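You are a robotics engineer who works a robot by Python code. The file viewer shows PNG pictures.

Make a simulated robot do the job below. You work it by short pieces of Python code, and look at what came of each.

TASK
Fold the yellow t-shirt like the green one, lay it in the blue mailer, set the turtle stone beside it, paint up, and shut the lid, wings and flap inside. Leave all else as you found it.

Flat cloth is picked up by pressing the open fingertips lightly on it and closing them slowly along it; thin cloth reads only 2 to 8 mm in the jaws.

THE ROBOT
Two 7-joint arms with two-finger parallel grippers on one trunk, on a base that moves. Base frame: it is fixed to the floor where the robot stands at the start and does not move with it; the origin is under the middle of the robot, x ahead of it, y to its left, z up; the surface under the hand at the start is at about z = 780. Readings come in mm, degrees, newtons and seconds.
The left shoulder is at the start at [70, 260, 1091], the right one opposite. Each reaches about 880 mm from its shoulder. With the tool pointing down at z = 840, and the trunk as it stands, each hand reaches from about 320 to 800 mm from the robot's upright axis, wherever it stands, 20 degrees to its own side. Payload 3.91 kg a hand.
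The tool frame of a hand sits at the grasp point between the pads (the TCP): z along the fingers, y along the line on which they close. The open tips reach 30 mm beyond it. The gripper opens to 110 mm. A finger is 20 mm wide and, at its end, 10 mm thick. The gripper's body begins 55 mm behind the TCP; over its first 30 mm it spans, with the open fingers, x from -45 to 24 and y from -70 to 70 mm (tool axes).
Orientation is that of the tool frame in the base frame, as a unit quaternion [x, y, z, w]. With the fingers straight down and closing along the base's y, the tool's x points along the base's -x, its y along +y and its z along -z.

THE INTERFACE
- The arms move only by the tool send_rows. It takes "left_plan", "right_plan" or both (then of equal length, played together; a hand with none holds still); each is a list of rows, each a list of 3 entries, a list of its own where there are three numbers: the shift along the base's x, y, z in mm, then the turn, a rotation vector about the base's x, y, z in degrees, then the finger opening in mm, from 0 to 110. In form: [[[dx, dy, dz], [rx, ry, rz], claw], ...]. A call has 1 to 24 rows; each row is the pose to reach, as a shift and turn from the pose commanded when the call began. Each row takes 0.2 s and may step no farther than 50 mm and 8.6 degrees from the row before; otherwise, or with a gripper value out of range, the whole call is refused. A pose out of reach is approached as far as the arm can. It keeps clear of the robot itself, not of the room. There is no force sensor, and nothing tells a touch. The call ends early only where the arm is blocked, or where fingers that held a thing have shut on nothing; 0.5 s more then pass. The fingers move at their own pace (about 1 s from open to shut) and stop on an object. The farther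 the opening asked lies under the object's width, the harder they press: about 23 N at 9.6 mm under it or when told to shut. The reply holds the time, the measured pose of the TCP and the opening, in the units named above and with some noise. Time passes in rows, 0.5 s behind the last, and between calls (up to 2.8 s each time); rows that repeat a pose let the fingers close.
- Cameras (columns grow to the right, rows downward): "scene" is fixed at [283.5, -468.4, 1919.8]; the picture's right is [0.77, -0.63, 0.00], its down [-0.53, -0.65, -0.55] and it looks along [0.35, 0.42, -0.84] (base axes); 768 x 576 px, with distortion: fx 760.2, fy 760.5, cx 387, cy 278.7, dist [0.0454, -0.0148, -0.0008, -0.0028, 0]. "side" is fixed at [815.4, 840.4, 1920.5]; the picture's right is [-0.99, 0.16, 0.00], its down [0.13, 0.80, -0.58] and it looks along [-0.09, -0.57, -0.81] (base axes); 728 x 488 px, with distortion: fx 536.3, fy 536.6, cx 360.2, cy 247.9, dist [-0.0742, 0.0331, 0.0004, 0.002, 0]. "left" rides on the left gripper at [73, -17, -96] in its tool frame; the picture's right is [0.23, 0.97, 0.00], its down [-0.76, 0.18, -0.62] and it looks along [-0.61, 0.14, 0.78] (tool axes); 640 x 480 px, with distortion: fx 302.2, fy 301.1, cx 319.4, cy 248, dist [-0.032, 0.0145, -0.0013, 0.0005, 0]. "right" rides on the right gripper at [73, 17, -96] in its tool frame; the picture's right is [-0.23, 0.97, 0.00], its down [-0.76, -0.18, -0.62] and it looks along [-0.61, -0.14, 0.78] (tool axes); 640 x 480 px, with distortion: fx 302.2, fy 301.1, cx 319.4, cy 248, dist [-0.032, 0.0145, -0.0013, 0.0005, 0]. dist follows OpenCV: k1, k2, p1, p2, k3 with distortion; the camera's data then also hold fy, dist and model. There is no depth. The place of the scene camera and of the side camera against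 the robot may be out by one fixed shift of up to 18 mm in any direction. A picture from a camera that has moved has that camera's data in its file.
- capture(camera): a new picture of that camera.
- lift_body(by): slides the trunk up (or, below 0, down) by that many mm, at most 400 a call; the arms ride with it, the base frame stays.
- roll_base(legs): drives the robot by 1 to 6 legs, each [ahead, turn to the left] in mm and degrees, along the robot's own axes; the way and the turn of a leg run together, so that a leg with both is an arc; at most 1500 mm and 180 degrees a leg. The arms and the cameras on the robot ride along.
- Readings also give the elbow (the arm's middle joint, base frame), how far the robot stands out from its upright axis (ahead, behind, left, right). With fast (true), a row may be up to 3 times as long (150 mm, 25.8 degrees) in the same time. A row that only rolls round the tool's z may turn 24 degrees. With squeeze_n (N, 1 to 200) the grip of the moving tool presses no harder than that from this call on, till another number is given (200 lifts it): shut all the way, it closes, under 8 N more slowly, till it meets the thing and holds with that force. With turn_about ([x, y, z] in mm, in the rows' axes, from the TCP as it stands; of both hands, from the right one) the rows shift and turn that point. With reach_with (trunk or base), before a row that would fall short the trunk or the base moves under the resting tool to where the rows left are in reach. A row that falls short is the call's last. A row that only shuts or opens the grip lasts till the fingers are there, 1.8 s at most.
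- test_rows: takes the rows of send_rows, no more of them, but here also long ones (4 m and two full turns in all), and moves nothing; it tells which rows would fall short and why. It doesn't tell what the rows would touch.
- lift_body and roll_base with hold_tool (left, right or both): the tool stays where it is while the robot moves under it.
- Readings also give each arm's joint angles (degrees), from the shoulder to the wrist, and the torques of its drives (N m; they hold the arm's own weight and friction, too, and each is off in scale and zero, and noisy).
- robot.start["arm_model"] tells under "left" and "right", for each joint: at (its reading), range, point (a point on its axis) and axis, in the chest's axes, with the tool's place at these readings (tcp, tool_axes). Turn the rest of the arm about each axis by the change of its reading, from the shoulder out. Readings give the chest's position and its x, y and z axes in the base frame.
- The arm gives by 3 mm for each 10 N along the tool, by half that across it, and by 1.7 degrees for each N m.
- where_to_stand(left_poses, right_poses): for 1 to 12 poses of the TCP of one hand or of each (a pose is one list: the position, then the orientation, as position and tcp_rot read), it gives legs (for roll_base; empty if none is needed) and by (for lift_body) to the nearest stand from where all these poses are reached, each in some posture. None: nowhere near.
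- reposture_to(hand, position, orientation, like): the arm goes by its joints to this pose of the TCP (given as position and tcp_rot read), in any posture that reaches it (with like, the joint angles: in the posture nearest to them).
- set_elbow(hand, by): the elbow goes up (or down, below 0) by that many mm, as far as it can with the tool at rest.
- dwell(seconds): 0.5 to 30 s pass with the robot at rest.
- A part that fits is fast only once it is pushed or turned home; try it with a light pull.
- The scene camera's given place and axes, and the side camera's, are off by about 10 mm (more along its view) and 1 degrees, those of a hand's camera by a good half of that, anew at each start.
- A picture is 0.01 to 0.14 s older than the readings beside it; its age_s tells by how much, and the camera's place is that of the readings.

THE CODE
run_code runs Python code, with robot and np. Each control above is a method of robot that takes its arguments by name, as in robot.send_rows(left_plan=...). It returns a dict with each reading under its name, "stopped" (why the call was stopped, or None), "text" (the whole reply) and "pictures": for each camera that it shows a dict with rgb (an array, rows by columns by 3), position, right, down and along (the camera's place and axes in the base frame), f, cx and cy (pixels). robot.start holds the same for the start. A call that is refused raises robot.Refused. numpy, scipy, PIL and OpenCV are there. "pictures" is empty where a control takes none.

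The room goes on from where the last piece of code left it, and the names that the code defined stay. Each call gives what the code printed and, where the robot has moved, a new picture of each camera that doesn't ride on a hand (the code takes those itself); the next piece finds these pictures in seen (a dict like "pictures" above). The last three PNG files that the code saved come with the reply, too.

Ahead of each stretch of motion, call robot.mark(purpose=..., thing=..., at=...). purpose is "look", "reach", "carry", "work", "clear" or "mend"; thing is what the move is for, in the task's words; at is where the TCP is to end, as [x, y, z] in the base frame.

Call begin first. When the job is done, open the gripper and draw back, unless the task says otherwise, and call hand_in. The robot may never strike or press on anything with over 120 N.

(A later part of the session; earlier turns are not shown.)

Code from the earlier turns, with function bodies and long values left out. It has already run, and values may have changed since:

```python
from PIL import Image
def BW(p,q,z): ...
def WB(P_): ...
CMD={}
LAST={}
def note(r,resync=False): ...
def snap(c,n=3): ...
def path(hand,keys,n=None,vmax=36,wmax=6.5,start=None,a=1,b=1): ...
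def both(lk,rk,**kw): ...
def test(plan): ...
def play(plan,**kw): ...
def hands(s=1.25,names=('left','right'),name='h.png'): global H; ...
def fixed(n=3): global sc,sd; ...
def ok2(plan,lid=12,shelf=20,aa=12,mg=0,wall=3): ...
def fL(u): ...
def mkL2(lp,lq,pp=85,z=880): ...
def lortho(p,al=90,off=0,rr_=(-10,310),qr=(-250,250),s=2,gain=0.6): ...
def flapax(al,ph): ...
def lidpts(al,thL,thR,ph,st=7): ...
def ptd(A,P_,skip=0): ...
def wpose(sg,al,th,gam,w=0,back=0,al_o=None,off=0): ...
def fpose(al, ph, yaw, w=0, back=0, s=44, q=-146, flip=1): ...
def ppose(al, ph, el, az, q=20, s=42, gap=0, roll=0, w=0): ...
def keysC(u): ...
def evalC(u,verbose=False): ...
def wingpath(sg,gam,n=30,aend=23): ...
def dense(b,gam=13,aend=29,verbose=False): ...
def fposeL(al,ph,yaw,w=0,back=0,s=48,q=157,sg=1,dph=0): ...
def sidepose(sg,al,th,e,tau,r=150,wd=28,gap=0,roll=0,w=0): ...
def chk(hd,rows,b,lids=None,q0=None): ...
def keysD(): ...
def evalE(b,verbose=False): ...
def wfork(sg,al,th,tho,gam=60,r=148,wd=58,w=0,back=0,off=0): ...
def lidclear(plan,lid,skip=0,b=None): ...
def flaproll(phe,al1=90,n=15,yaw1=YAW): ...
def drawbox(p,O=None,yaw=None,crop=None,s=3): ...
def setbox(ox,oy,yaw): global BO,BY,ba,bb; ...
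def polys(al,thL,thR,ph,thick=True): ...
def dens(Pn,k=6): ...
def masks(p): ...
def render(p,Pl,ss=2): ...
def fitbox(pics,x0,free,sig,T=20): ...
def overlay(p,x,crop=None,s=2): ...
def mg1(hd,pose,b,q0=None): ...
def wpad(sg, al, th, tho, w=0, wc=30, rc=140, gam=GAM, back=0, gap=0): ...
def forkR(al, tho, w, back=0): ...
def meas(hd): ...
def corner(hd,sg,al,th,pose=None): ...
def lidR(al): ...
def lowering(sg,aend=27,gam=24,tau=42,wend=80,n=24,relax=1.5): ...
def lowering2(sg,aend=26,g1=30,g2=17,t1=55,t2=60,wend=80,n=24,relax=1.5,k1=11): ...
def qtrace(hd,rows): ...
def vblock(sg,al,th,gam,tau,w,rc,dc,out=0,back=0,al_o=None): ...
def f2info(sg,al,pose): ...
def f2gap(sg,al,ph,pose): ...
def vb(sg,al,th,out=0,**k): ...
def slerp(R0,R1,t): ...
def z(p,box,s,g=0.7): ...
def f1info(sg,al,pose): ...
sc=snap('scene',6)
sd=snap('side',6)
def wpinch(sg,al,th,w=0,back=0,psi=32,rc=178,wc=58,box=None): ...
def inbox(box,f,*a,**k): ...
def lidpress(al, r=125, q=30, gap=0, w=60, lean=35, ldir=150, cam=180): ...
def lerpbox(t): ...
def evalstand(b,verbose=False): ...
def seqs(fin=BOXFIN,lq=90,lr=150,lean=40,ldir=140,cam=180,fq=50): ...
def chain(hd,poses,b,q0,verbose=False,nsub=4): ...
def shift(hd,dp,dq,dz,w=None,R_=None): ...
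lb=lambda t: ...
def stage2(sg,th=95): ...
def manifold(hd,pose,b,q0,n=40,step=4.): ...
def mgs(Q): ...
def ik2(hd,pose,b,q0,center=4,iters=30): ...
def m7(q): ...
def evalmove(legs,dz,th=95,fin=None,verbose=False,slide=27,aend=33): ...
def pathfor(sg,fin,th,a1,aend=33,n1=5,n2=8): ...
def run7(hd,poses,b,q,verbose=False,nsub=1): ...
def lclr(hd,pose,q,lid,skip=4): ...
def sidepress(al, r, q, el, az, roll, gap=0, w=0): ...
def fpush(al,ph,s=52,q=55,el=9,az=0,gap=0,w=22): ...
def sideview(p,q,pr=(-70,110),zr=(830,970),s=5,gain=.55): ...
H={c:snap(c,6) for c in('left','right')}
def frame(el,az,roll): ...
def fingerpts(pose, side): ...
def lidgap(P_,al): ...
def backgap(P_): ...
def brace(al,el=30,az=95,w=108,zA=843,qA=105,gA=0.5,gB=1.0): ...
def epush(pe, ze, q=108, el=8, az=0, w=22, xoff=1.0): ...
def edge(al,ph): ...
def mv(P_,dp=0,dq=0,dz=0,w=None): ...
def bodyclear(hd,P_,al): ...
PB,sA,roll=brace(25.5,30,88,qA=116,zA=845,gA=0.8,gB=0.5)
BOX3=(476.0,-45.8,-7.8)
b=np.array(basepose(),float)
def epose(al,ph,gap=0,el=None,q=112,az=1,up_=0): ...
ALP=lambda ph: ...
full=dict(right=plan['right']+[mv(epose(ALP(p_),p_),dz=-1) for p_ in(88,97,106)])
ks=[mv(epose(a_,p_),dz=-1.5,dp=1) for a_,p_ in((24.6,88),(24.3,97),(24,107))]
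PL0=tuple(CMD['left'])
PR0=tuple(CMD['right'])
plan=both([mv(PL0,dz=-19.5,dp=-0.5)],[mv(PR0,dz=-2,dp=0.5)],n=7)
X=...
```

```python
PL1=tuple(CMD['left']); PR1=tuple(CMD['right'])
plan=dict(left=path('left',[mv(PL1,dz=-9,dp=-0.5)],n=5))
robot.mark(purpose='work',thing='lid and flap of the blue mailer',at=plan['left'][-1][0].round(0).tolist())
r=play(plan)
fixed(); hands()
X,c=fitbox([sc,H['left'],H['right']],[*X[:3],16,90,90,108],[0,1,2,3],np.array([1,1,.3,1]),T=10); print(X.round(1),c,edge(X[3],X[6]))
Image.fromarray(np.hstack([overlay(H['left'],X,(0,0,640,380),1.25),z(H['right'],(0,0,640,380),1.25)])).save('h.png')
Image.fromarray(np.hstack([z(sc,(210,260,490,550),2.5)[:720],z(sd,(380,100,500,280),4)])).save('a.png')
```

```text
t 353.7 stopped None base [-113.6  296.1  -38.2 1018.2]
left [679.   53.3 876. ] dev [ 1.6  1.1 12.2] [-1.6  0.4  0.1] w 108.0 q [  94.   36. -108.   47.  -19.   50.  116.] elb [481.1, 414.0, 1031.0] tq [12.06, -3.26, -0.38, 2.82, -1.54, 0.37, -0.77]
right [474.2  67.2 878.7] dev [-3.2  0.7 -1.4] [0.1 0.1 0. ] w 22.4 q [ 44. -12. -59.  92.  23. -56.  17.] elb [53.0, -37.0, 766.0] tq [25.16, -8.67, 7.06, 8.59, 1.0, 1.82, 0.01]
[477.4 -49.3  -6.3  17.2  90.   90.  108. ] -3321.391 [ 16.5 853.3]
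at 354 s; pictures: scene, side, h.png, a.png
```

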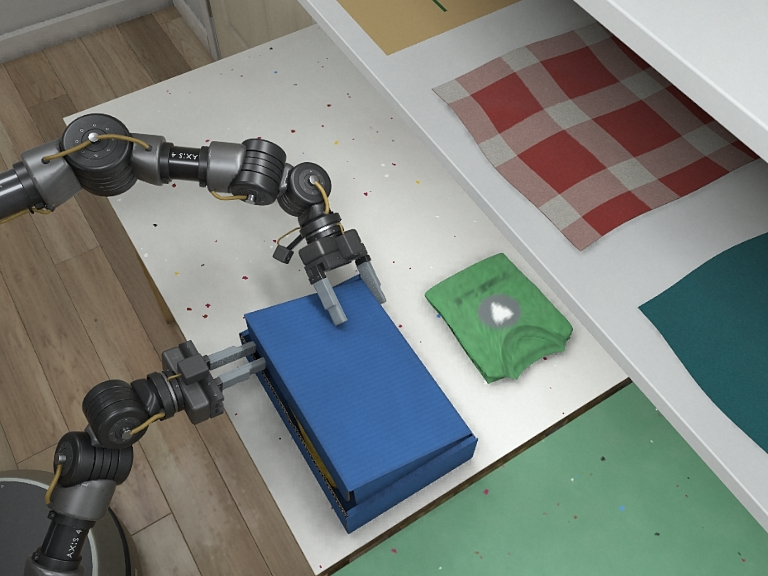

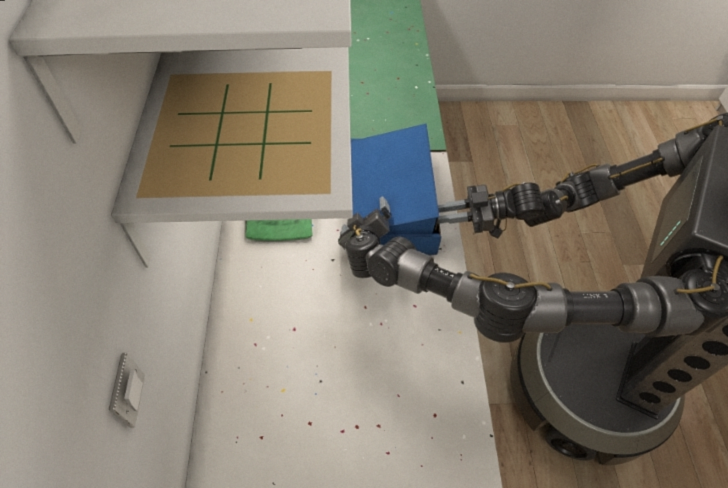

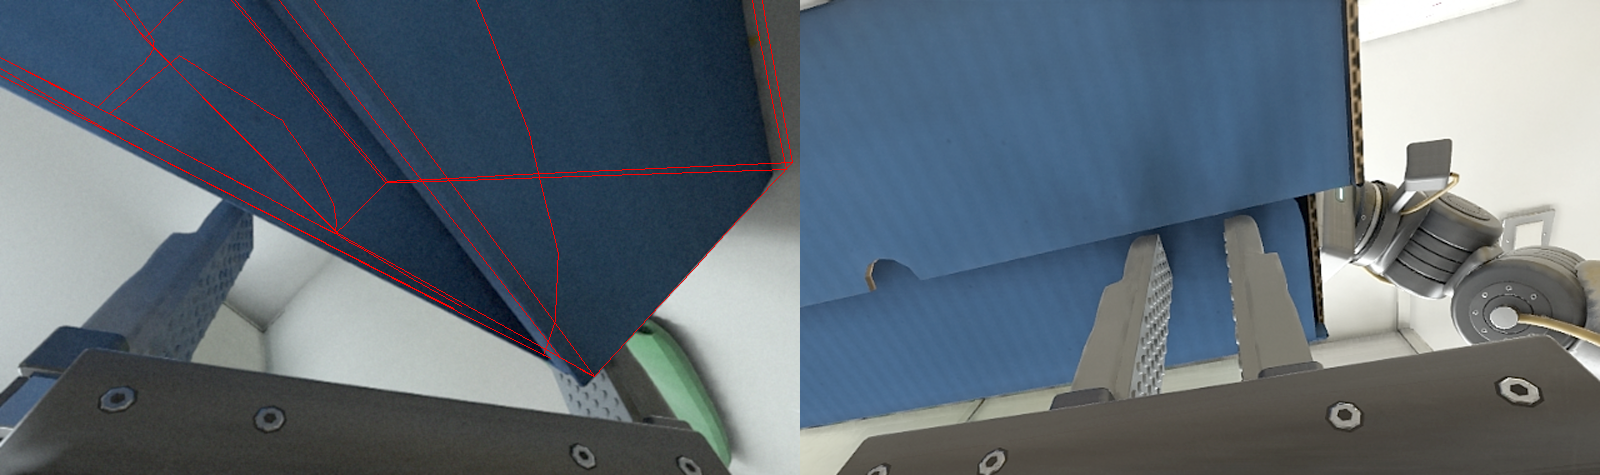

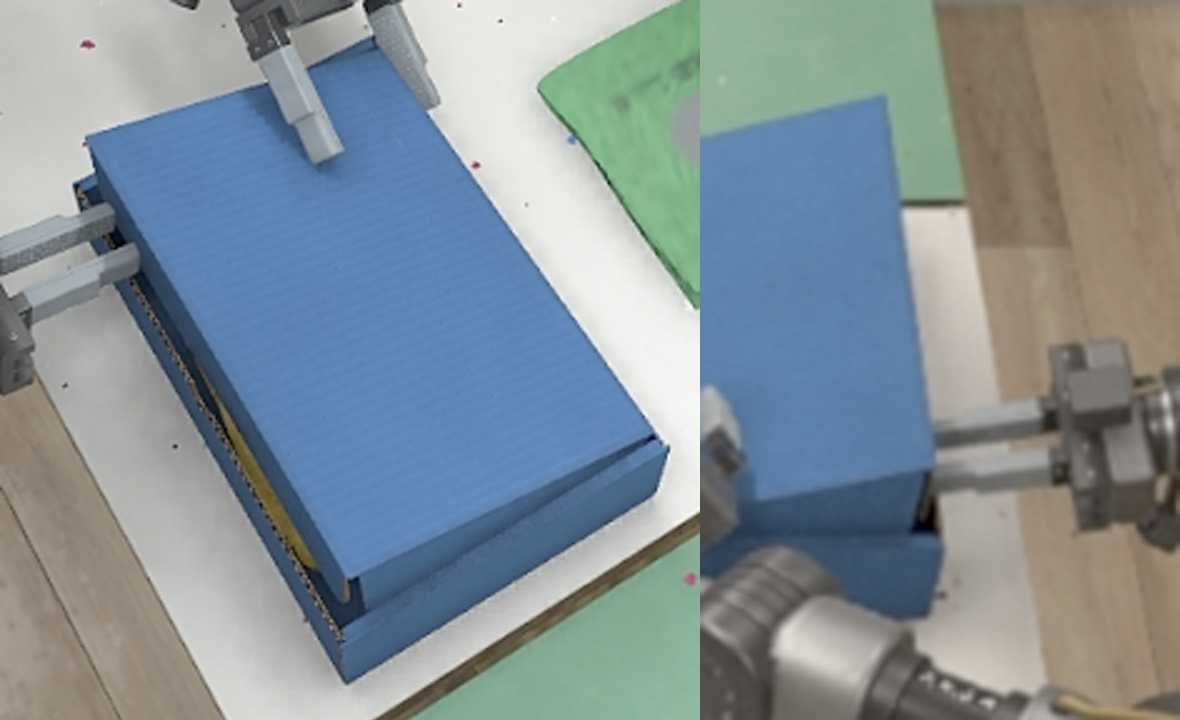

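```python
PL1=tuple(CMD['left']); PR1=tuple(CMD['right'])
rr=path('right',[mv(PR1,dp=-18,dz=1),mv(PR1,dp=-48,dz=16)],n=10)
ll=[PL1]*2+path('left',[mv(PL1,dz=-16)],n=8)
plan=dict(left=ll,right=rr)
print(bodyclear('left',ll[-1],0))
if 'every row' in test(plan):
    robot.mark(purpose='work',thing='lid of the blue mailer',at=ll[-1][0].round(0).tolist())
    r=play(plan)
    fixed(); hands()
    X,c=fitbox([sc,H['left'],H['right']],[*BOX3,2,90,90,92],[0,1,2,3],np.array([1,1,.3,1]),T=10); print(X.round(1),c)
    Image.fromarray(np.hstack([z(H['left'],(0,0,640,380),1.25),z(H['right'],(0,0,640,380),1.25)])).save('h.png')
    Image.fromarray(np.hstack([z(sc,(210,260,490,550),2.5)[:720],z(sd,(340,100,500,280),4)])).save('a.png')
```

```text
(np.float64(5.8), np.float64(17.1), 44)
t 356.2 stopped None base [-112.4  295.6  -38.3 1018.2]
left [677.6  52.8 853. ] dev [0.2 0.6 5.2] [-0.8  0.3 -0.3] w 107.0 q [  92.   36. -108.   47.  -19.   50.  114.] elb [481.0, 411.0, 1021.0] tq [20.71, -1.55, 4.14, -0.36, 0.24, -0.05, -0.49]
right [429.1  72.  896.1] dev [-0.6  0.2  0. ] [-0.1 -0.1  0.2] w 22.4 q [ 44.  -8. -65. 104.  34. -64.  11.] elb [43.0, -55.0, 763.0] tq [21.26, -7.5, 6.0, 6.21, 0.41, 0.94, 0.08]
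[476.9 -48.8  -7.2   0.6  90.   90.   92. ] -4133.743
at 356 s; pictures: scene, side, h.png, a.png
```

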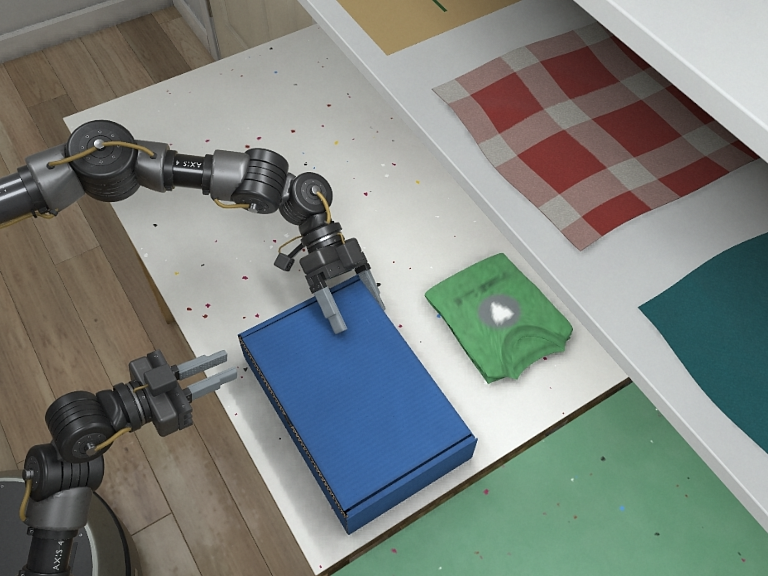

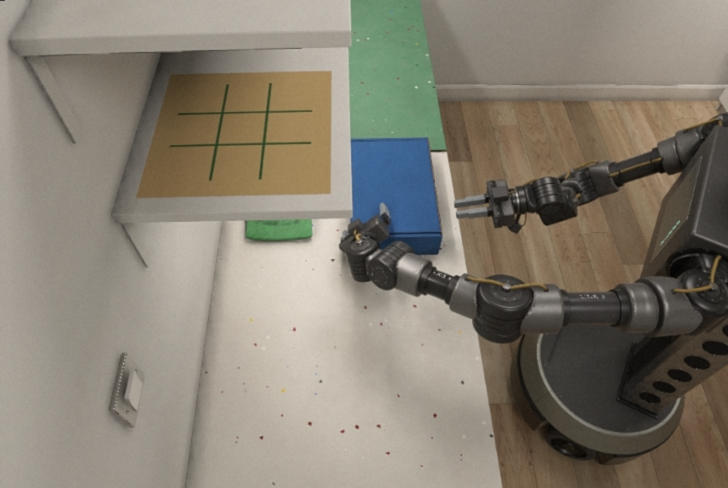

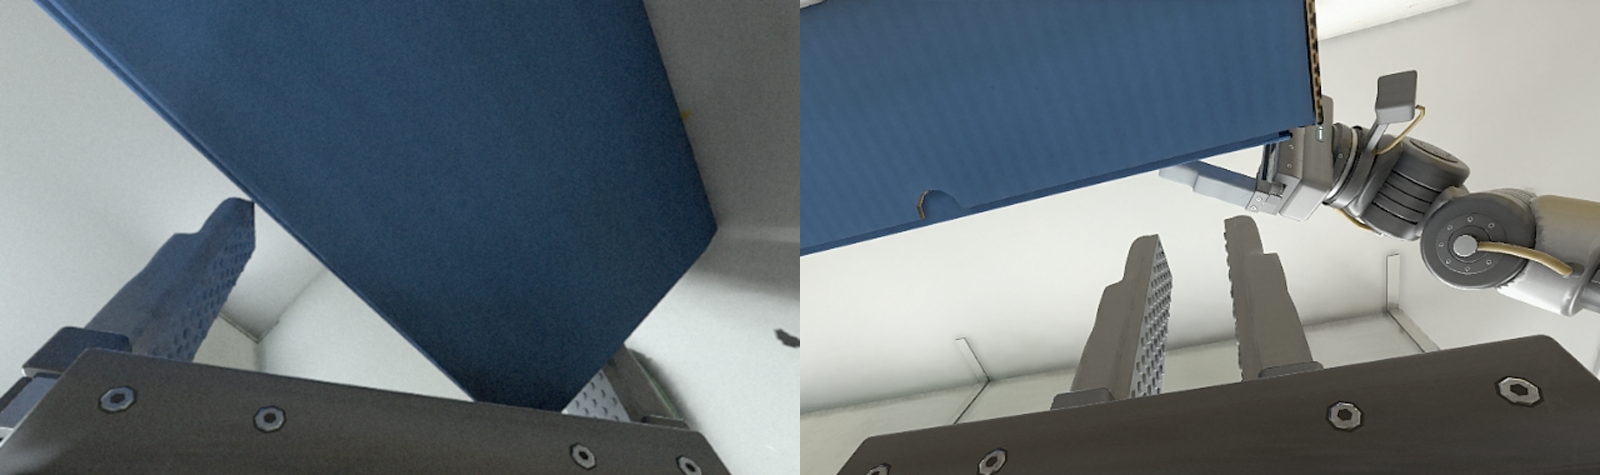

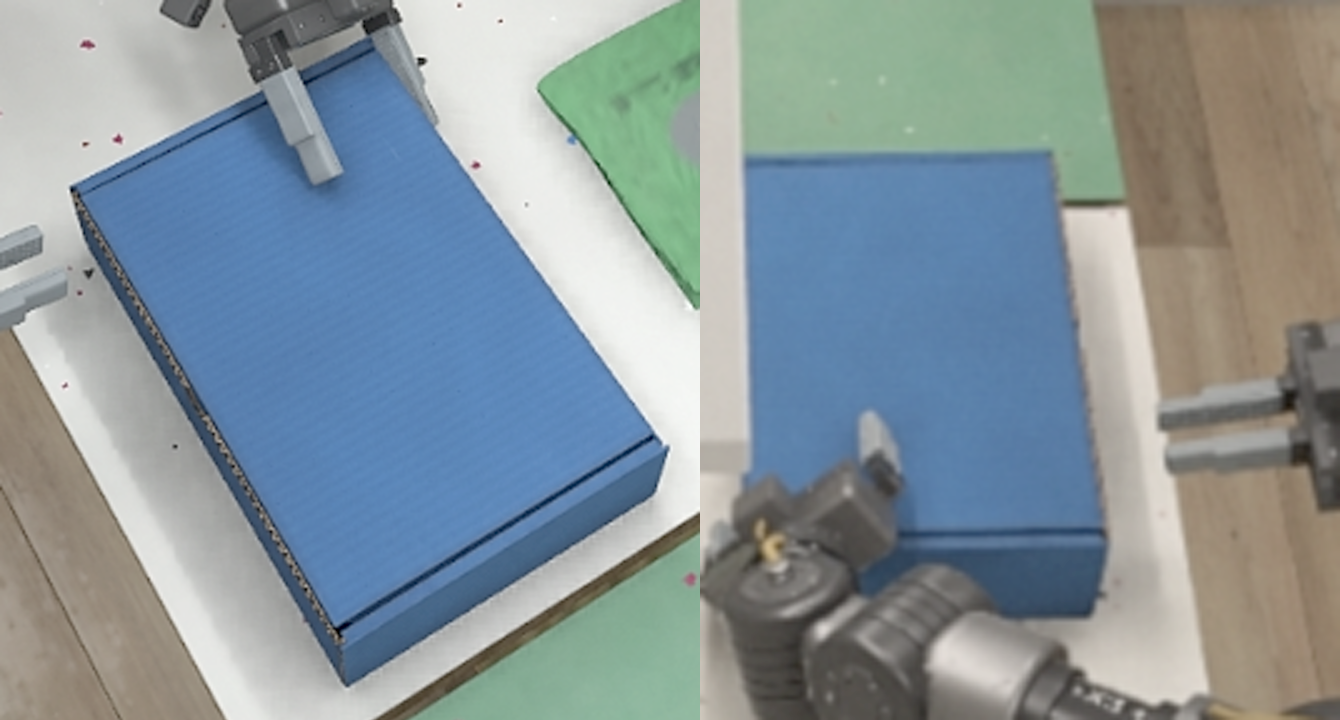

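```python
def frontview():
    return z(H['right'],(0,80,460,230),3.2,.8)
f0=frontview()
PL1=tuple(CMD['left'])
plan=dict(left=path('left',[mv(PL1,dz=-6)],n=4))
robot.mark(purpose='work',thing='lid of the blue mailer',at=plan['left'][-1][0].round(0).tolist())
r=play(plan)
fixed(); hands()
Image.fromarray(np.vstack([f0,frontview()])).save('a.png')
```

```text
t 357.4 stopped None base [-113.   295.9  -38.2 1018.3]
left [677.6  52.9 849.4] dev [0.2 0.7 7.6] [-1.1  0.5 -0.2] w 107.4 q [  91.   36. -108.   46.  -18.   50.  114.] elb [481.0, 410.0, 1017.0] tq [16.53, -1.91, 1.84, 0.3, -0.66, 0.03, -0.73]
right [428.8  72.3 896.4] dev [-0.9  0.5  0.3] [-0.1 -0.2  0.2] w 22.4 q [ 44.  -8. -65. 104.  34. -64.  11.] elb [43.0, -55.0, 763.0] tq [20.27, -7.05, 5.98, 6.94, 0.43, 0.92, 0.09]
at 358 s; pictures: scene, side, h.png, a.png
```

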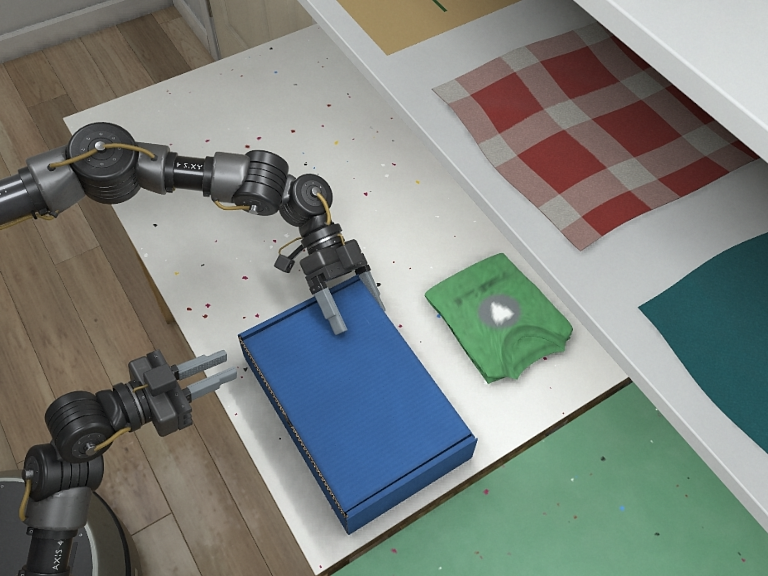

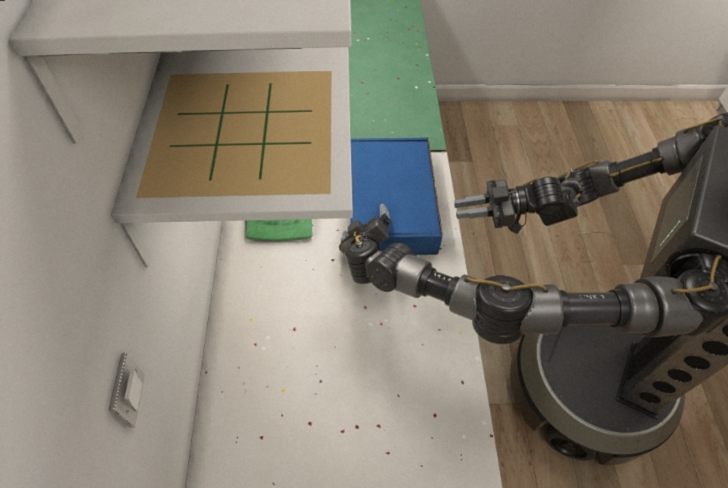

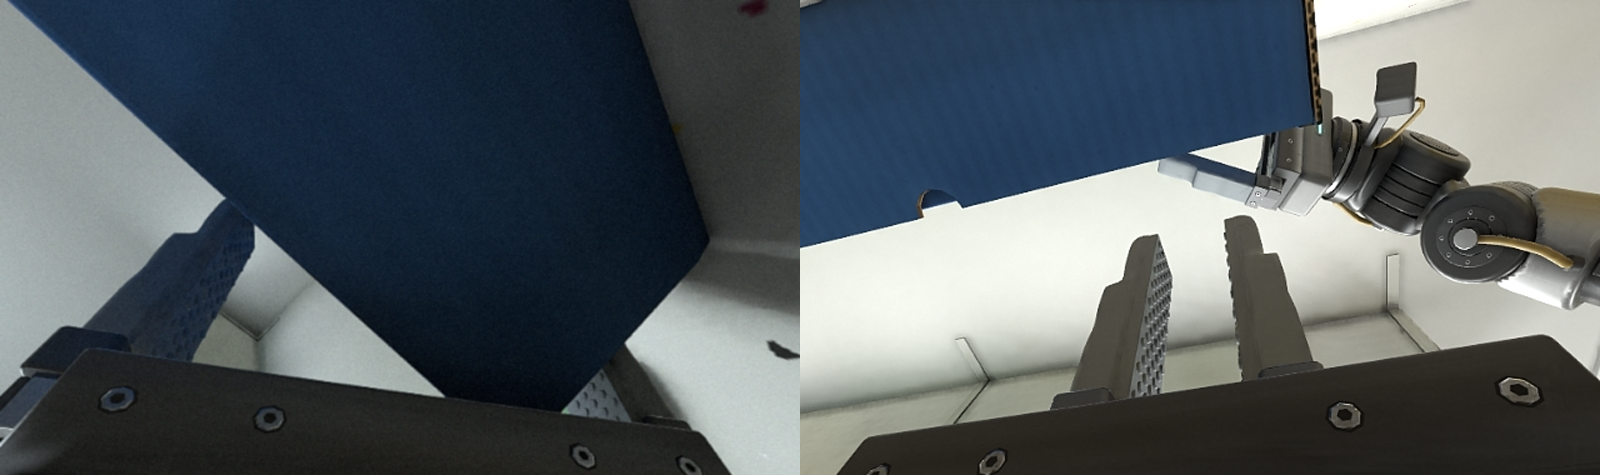

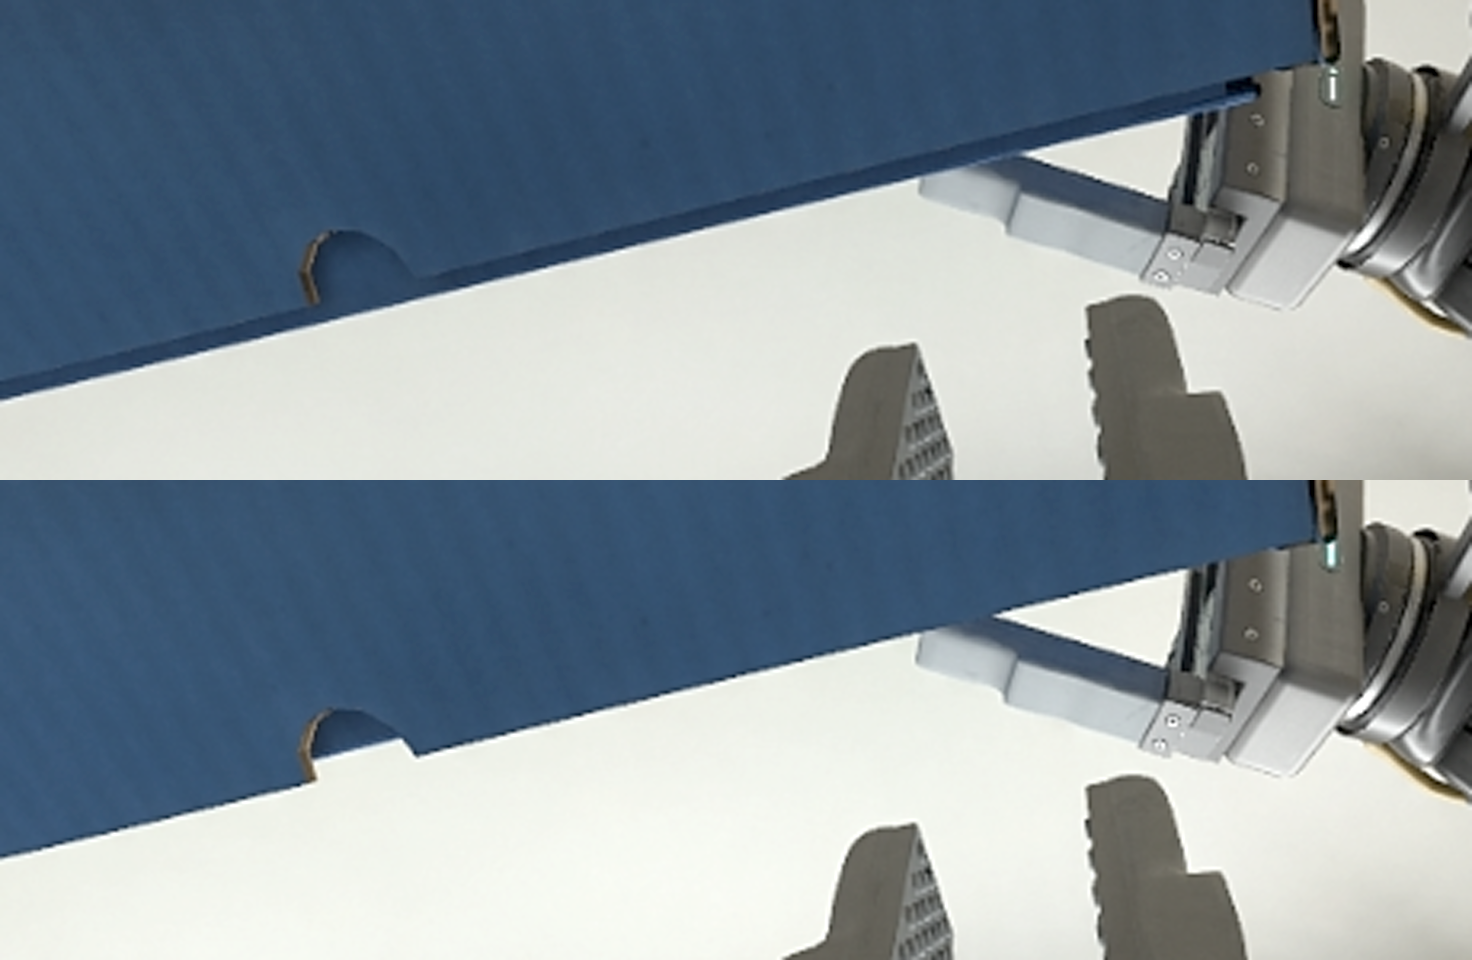

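```python
f1=frontview()
PL1=tuple(CMD['left'])
plan=dict(left=path('left',[mv(PL1,dz=10,dp=2),mv(PL1,dz=30,dp=6,dq=6)],n=6))
robot.mark(purpose='clear',thing='lid of the blue mailer',at=plan['left'][-1][0].round(0).tolist())
r=play(plan)
fixed(); hands()
Image.fromarray(np.vstack([f1,frontview()])).save('a.png')
```

```text
t 359.2 stopped None base [-111.7  295.1  -38.2 1018.2]
left [683.9  57.7 871.5] dev [-0.3  0.3 -0.3] [ 0.1  0.  -0.1] w 106.0 q [  95.   36. -109.   46.  -21.   51.  114.] elb [481.0, 410.0, 1034.0] tq [27.16, -0.44, 7.39, -1.27, 1.32, 0.14, -0.27]
right [430.   71.7 895.9] dev [ 0.3 -0.1 -0.2] [ 0.  -0.1  0.3] w 22.4 q [ 44.  -8. -65. 104.  34. -64.  11.] elb [44.0, -55.0, 763.0] tq [19.89, -7.23, 6.27, 6.62, 0.35, 0.95, 0.1]
at 359 s; pictures: scene, side, h.png, a.png
```

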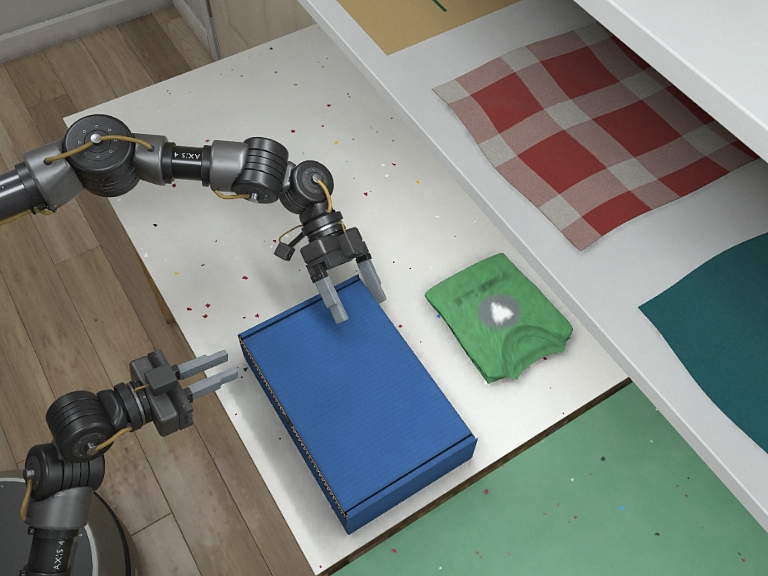

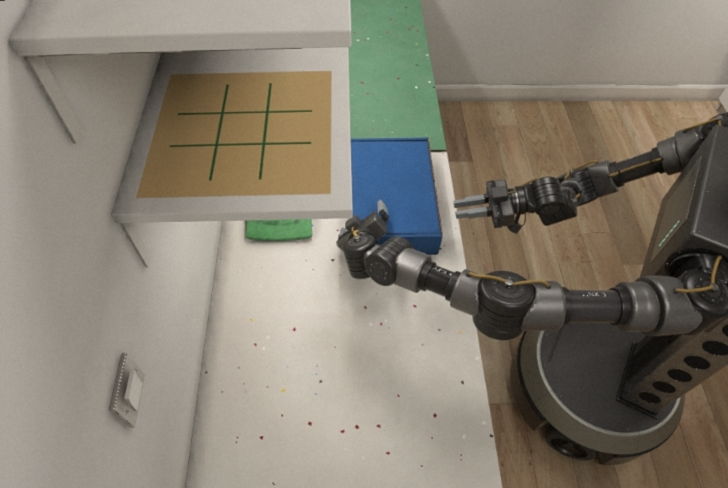

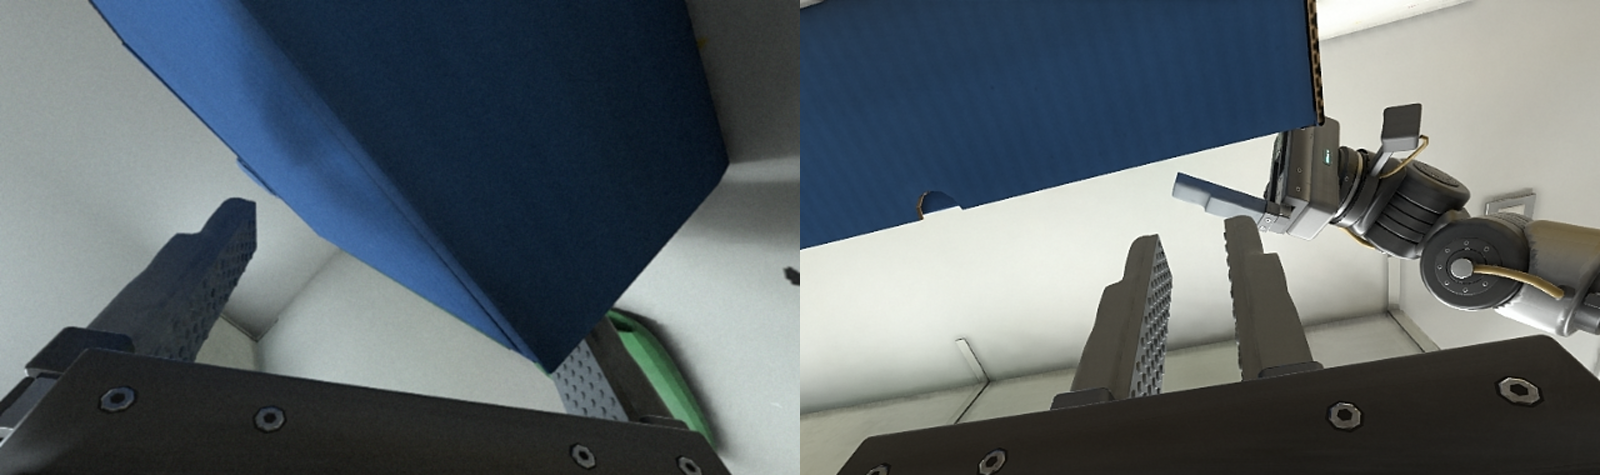

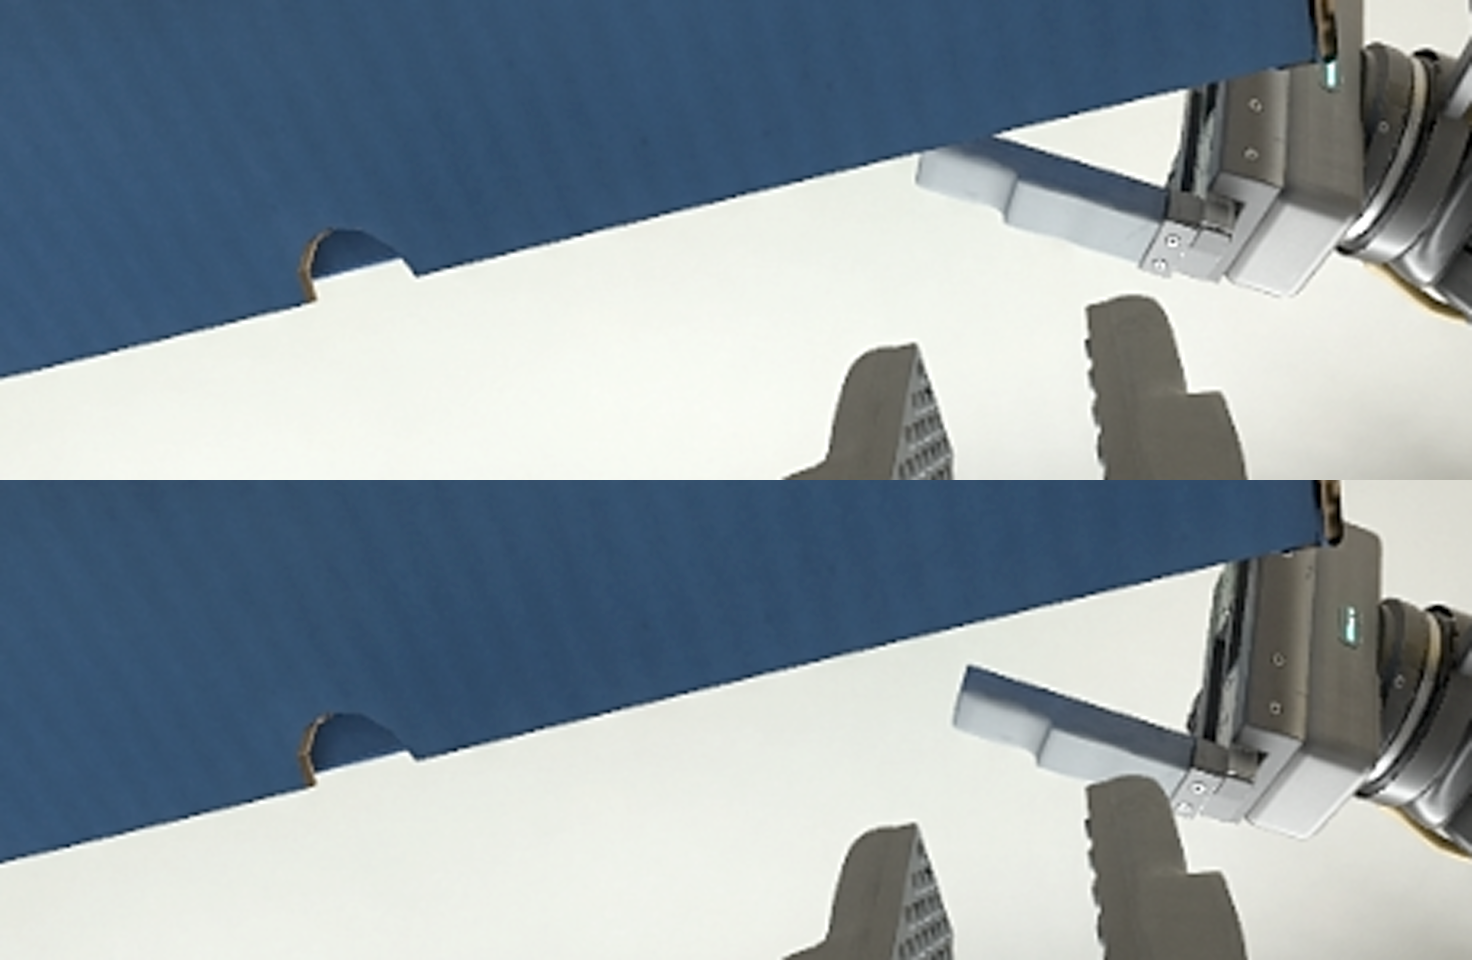

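```python
PL1=tuple(CMD['left']); PR1=tuple(CMD['right'])
plan=both([mv(PL1,dz=45,dq=25,dp=4,w=110),mv(PL1,dz=105,dq=135,dp=-40,w=110)],[mv(PR1,dp=-60,dq=-70,dz=45,w=110)],vmax=22)
print([round(backgap(fingerpts(P_,sA))[0]) for P_ in plan['left'][:5]])
if ok2(plan,lid=-99,wall=-5):
    robot.mark(purpose='clear',thing='blue mailer',at=plan['left'][-1][0].round(0).tolist())
    r=play(plan)
    Ha=snap('right',6); sa=snap('scene',6)
    r=robot.dwell(seconds=10); note(r)
    Hb=snap('right',6); fixed(6)
    Image.fromarray(np.vstack([z(Ha,(60,40,560,220),3,.8),z(Hb,(60,40,560,220),3,.8)])).save('a.png')
    Image.fromarray(np.hstack([z(sa,(210,260,490,550),2.5),z(sc,(210,260,490,550),2.5)])).save('b.png')
    print(np.abs(sa['rgb'][270:540,230:480].astype(int)-sc['rgb'][270:540,230:480]).max())
```

```text
[8, 10, 11, 99, 99]
{'left': {'n': 12, 'step': [18.8, 0.0], 'margin': 29, 'j7': (103, 113), 'lid': -23, 'wall': 8, 'shelf': 150, 'tab': 77}, 'right': {'n': 12, 'step': [10.6, 0.0], 'margin': 16, 'j7': (13, 23), 'lid': 252, 'wall': 48, 'shelf': 473, 'tab': -97}, 'aa': 172}
t 362.3 stopped None base [-111.7  295.2  -38.3 1017.4]
left [661.5 197.1 976.3] dev [-0.   0.7 -0.5] [-0.1 -0.1 -0.2] w 109.0 q [ 115.   56. -117.   69.  -30.   52.  114.] elb [460.0, 556.0, 1103.0] tq [20.75, -7.16, 8.82, -1.84, 1.29, 0.3, -0.3]
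right [361.5   9.4 940.9] dev [ 0.1 -0.6 -0.2] [-0.1  0.1  0. ] w 109.8 q [ 40.  -3. -51. 121.  23. -76.   8.] elb [12.0, -79.0, 743.0] tq [19.7, -5.35, 4.19, 5.8, 0.38, 0.96, 0.1]
5
at 372 s; pictures: scene, side, a.png, b.png
```

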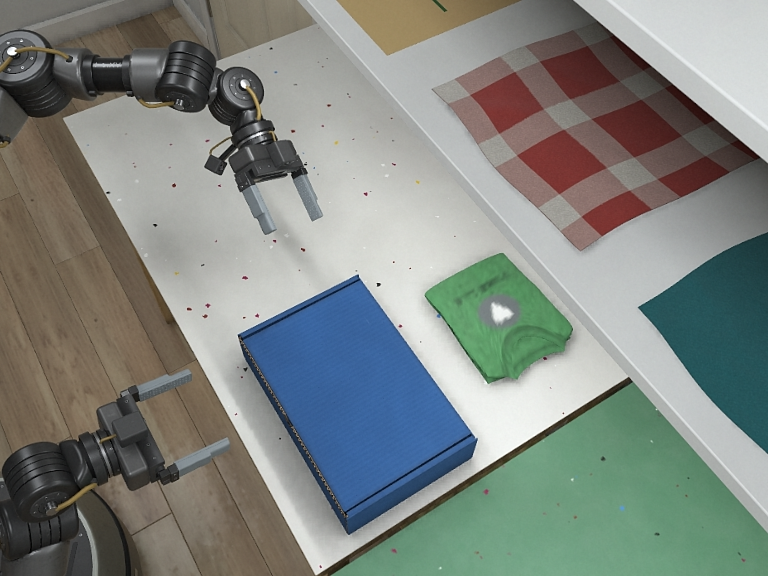

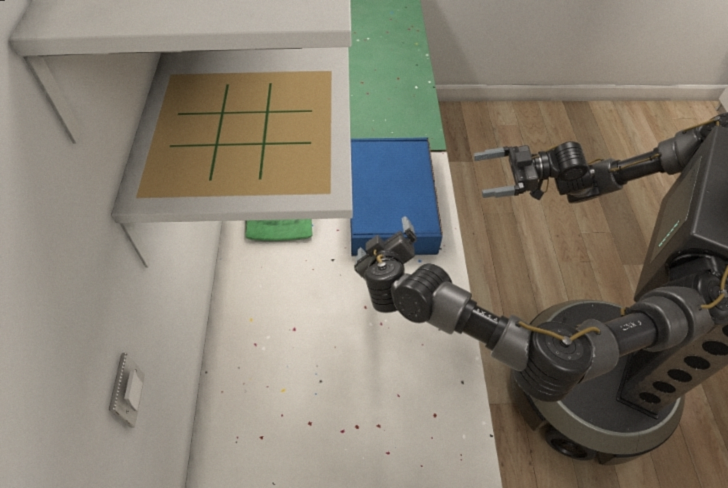

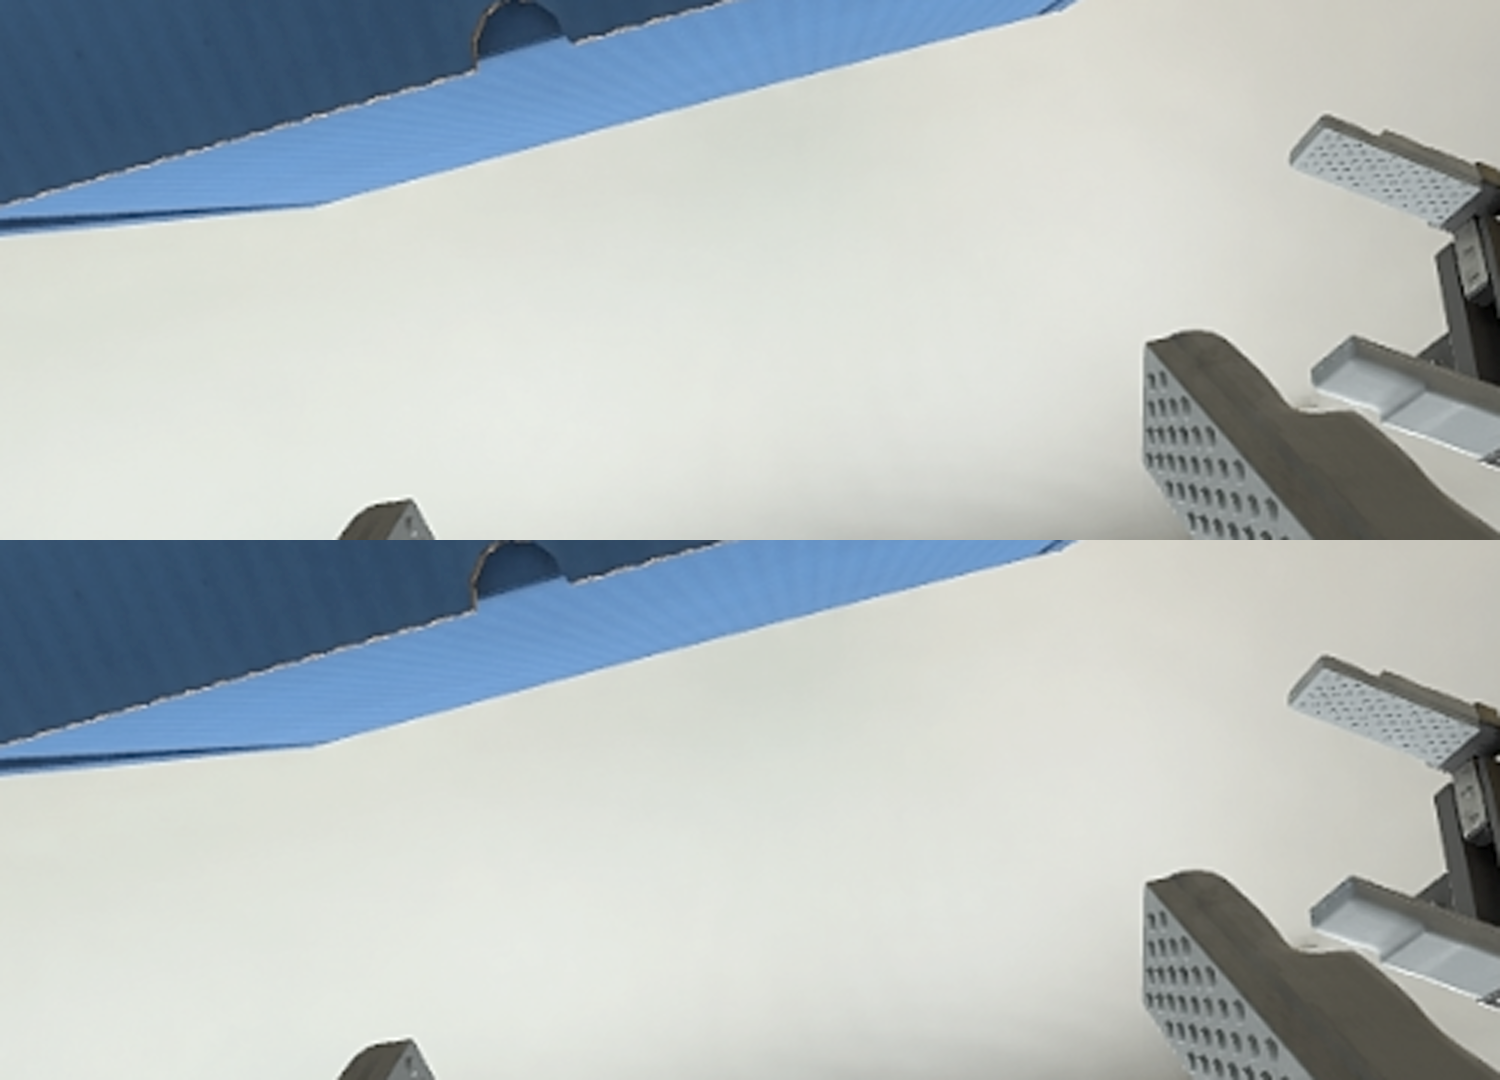

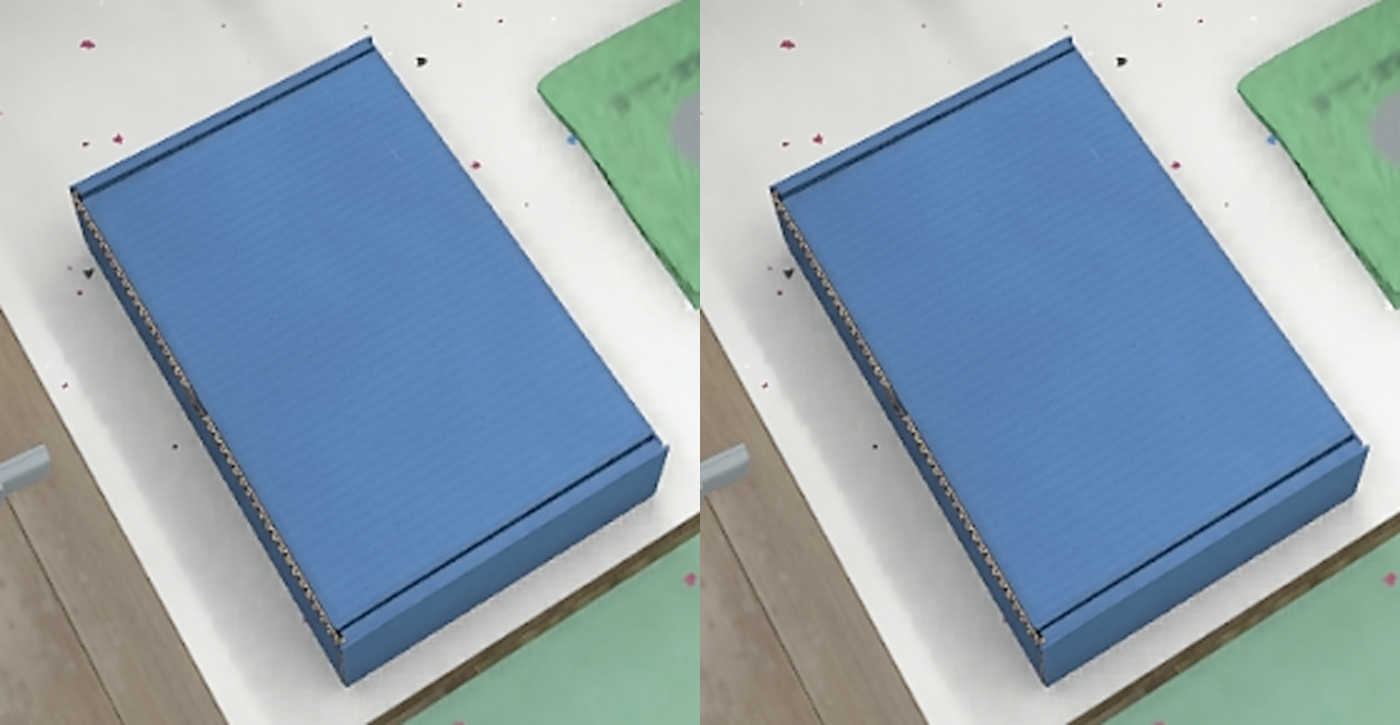

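```python
s0=robot.start['pictures']
Image.fromarray(np.hstack([s0['scene']['rgb'],sc['rgb']])).save('a.png')
Image.fromarray(np.hstack([s0['side']['rgb'],sd['rgb']])).save('b.png')
X,c=fitbox([sc],[476,-47,-7.6,-0.7,90,90,90],[0,1,2],np.array([1,1,.3]),T=6); print(X.round(1), (BW(110,0,0)[:2]-[578.5,-65.5]).round(1))
```

```text
[475.9 -46.7  -7.5  -0.7  90.   90.   90. ] [6.4 4.5]
at 372 s; pictures: a.png, b.png
```

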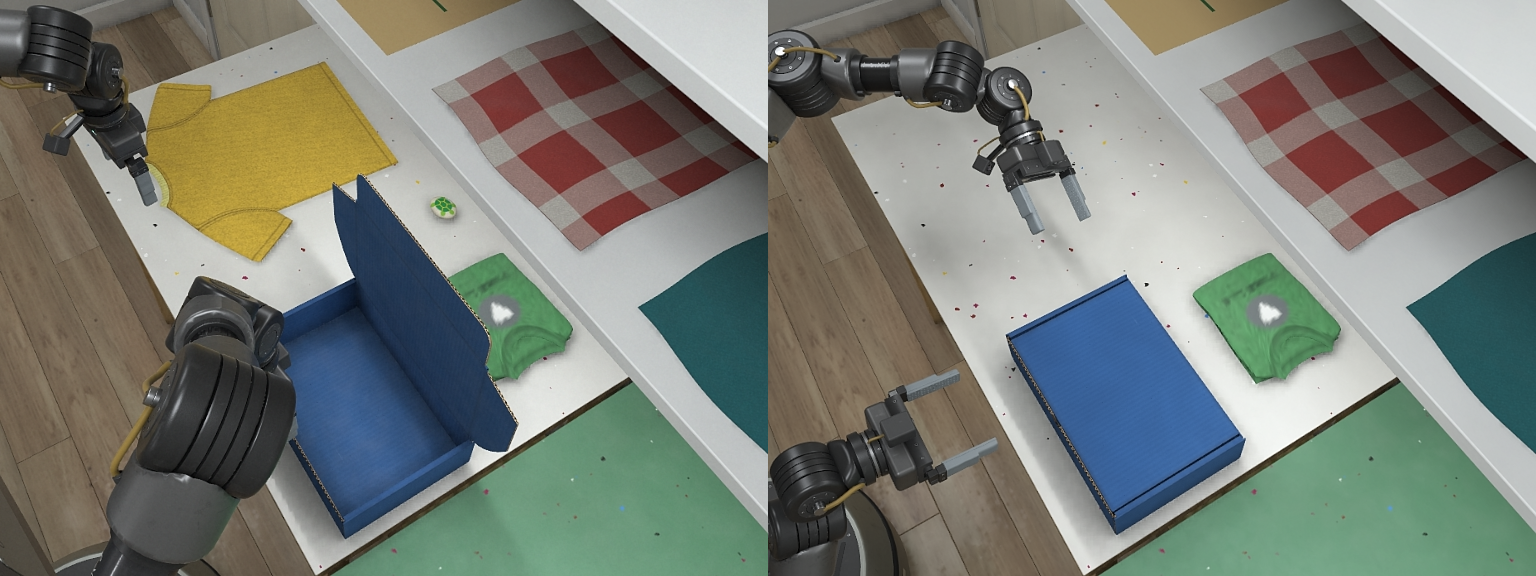

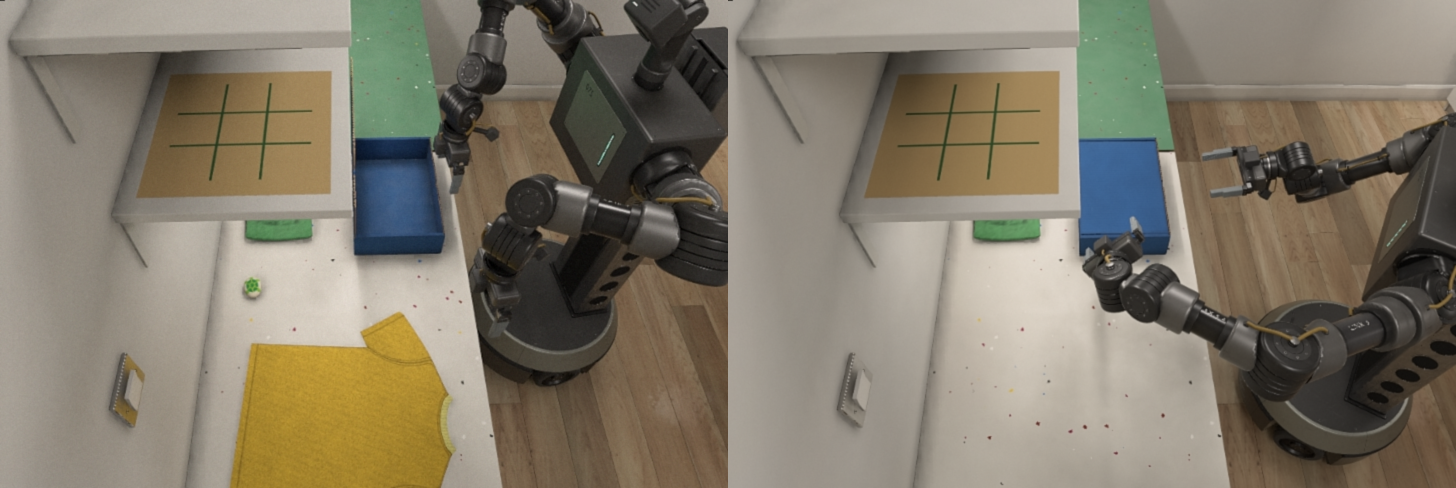

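Request:
hand_in()

```text
Handed in.
```

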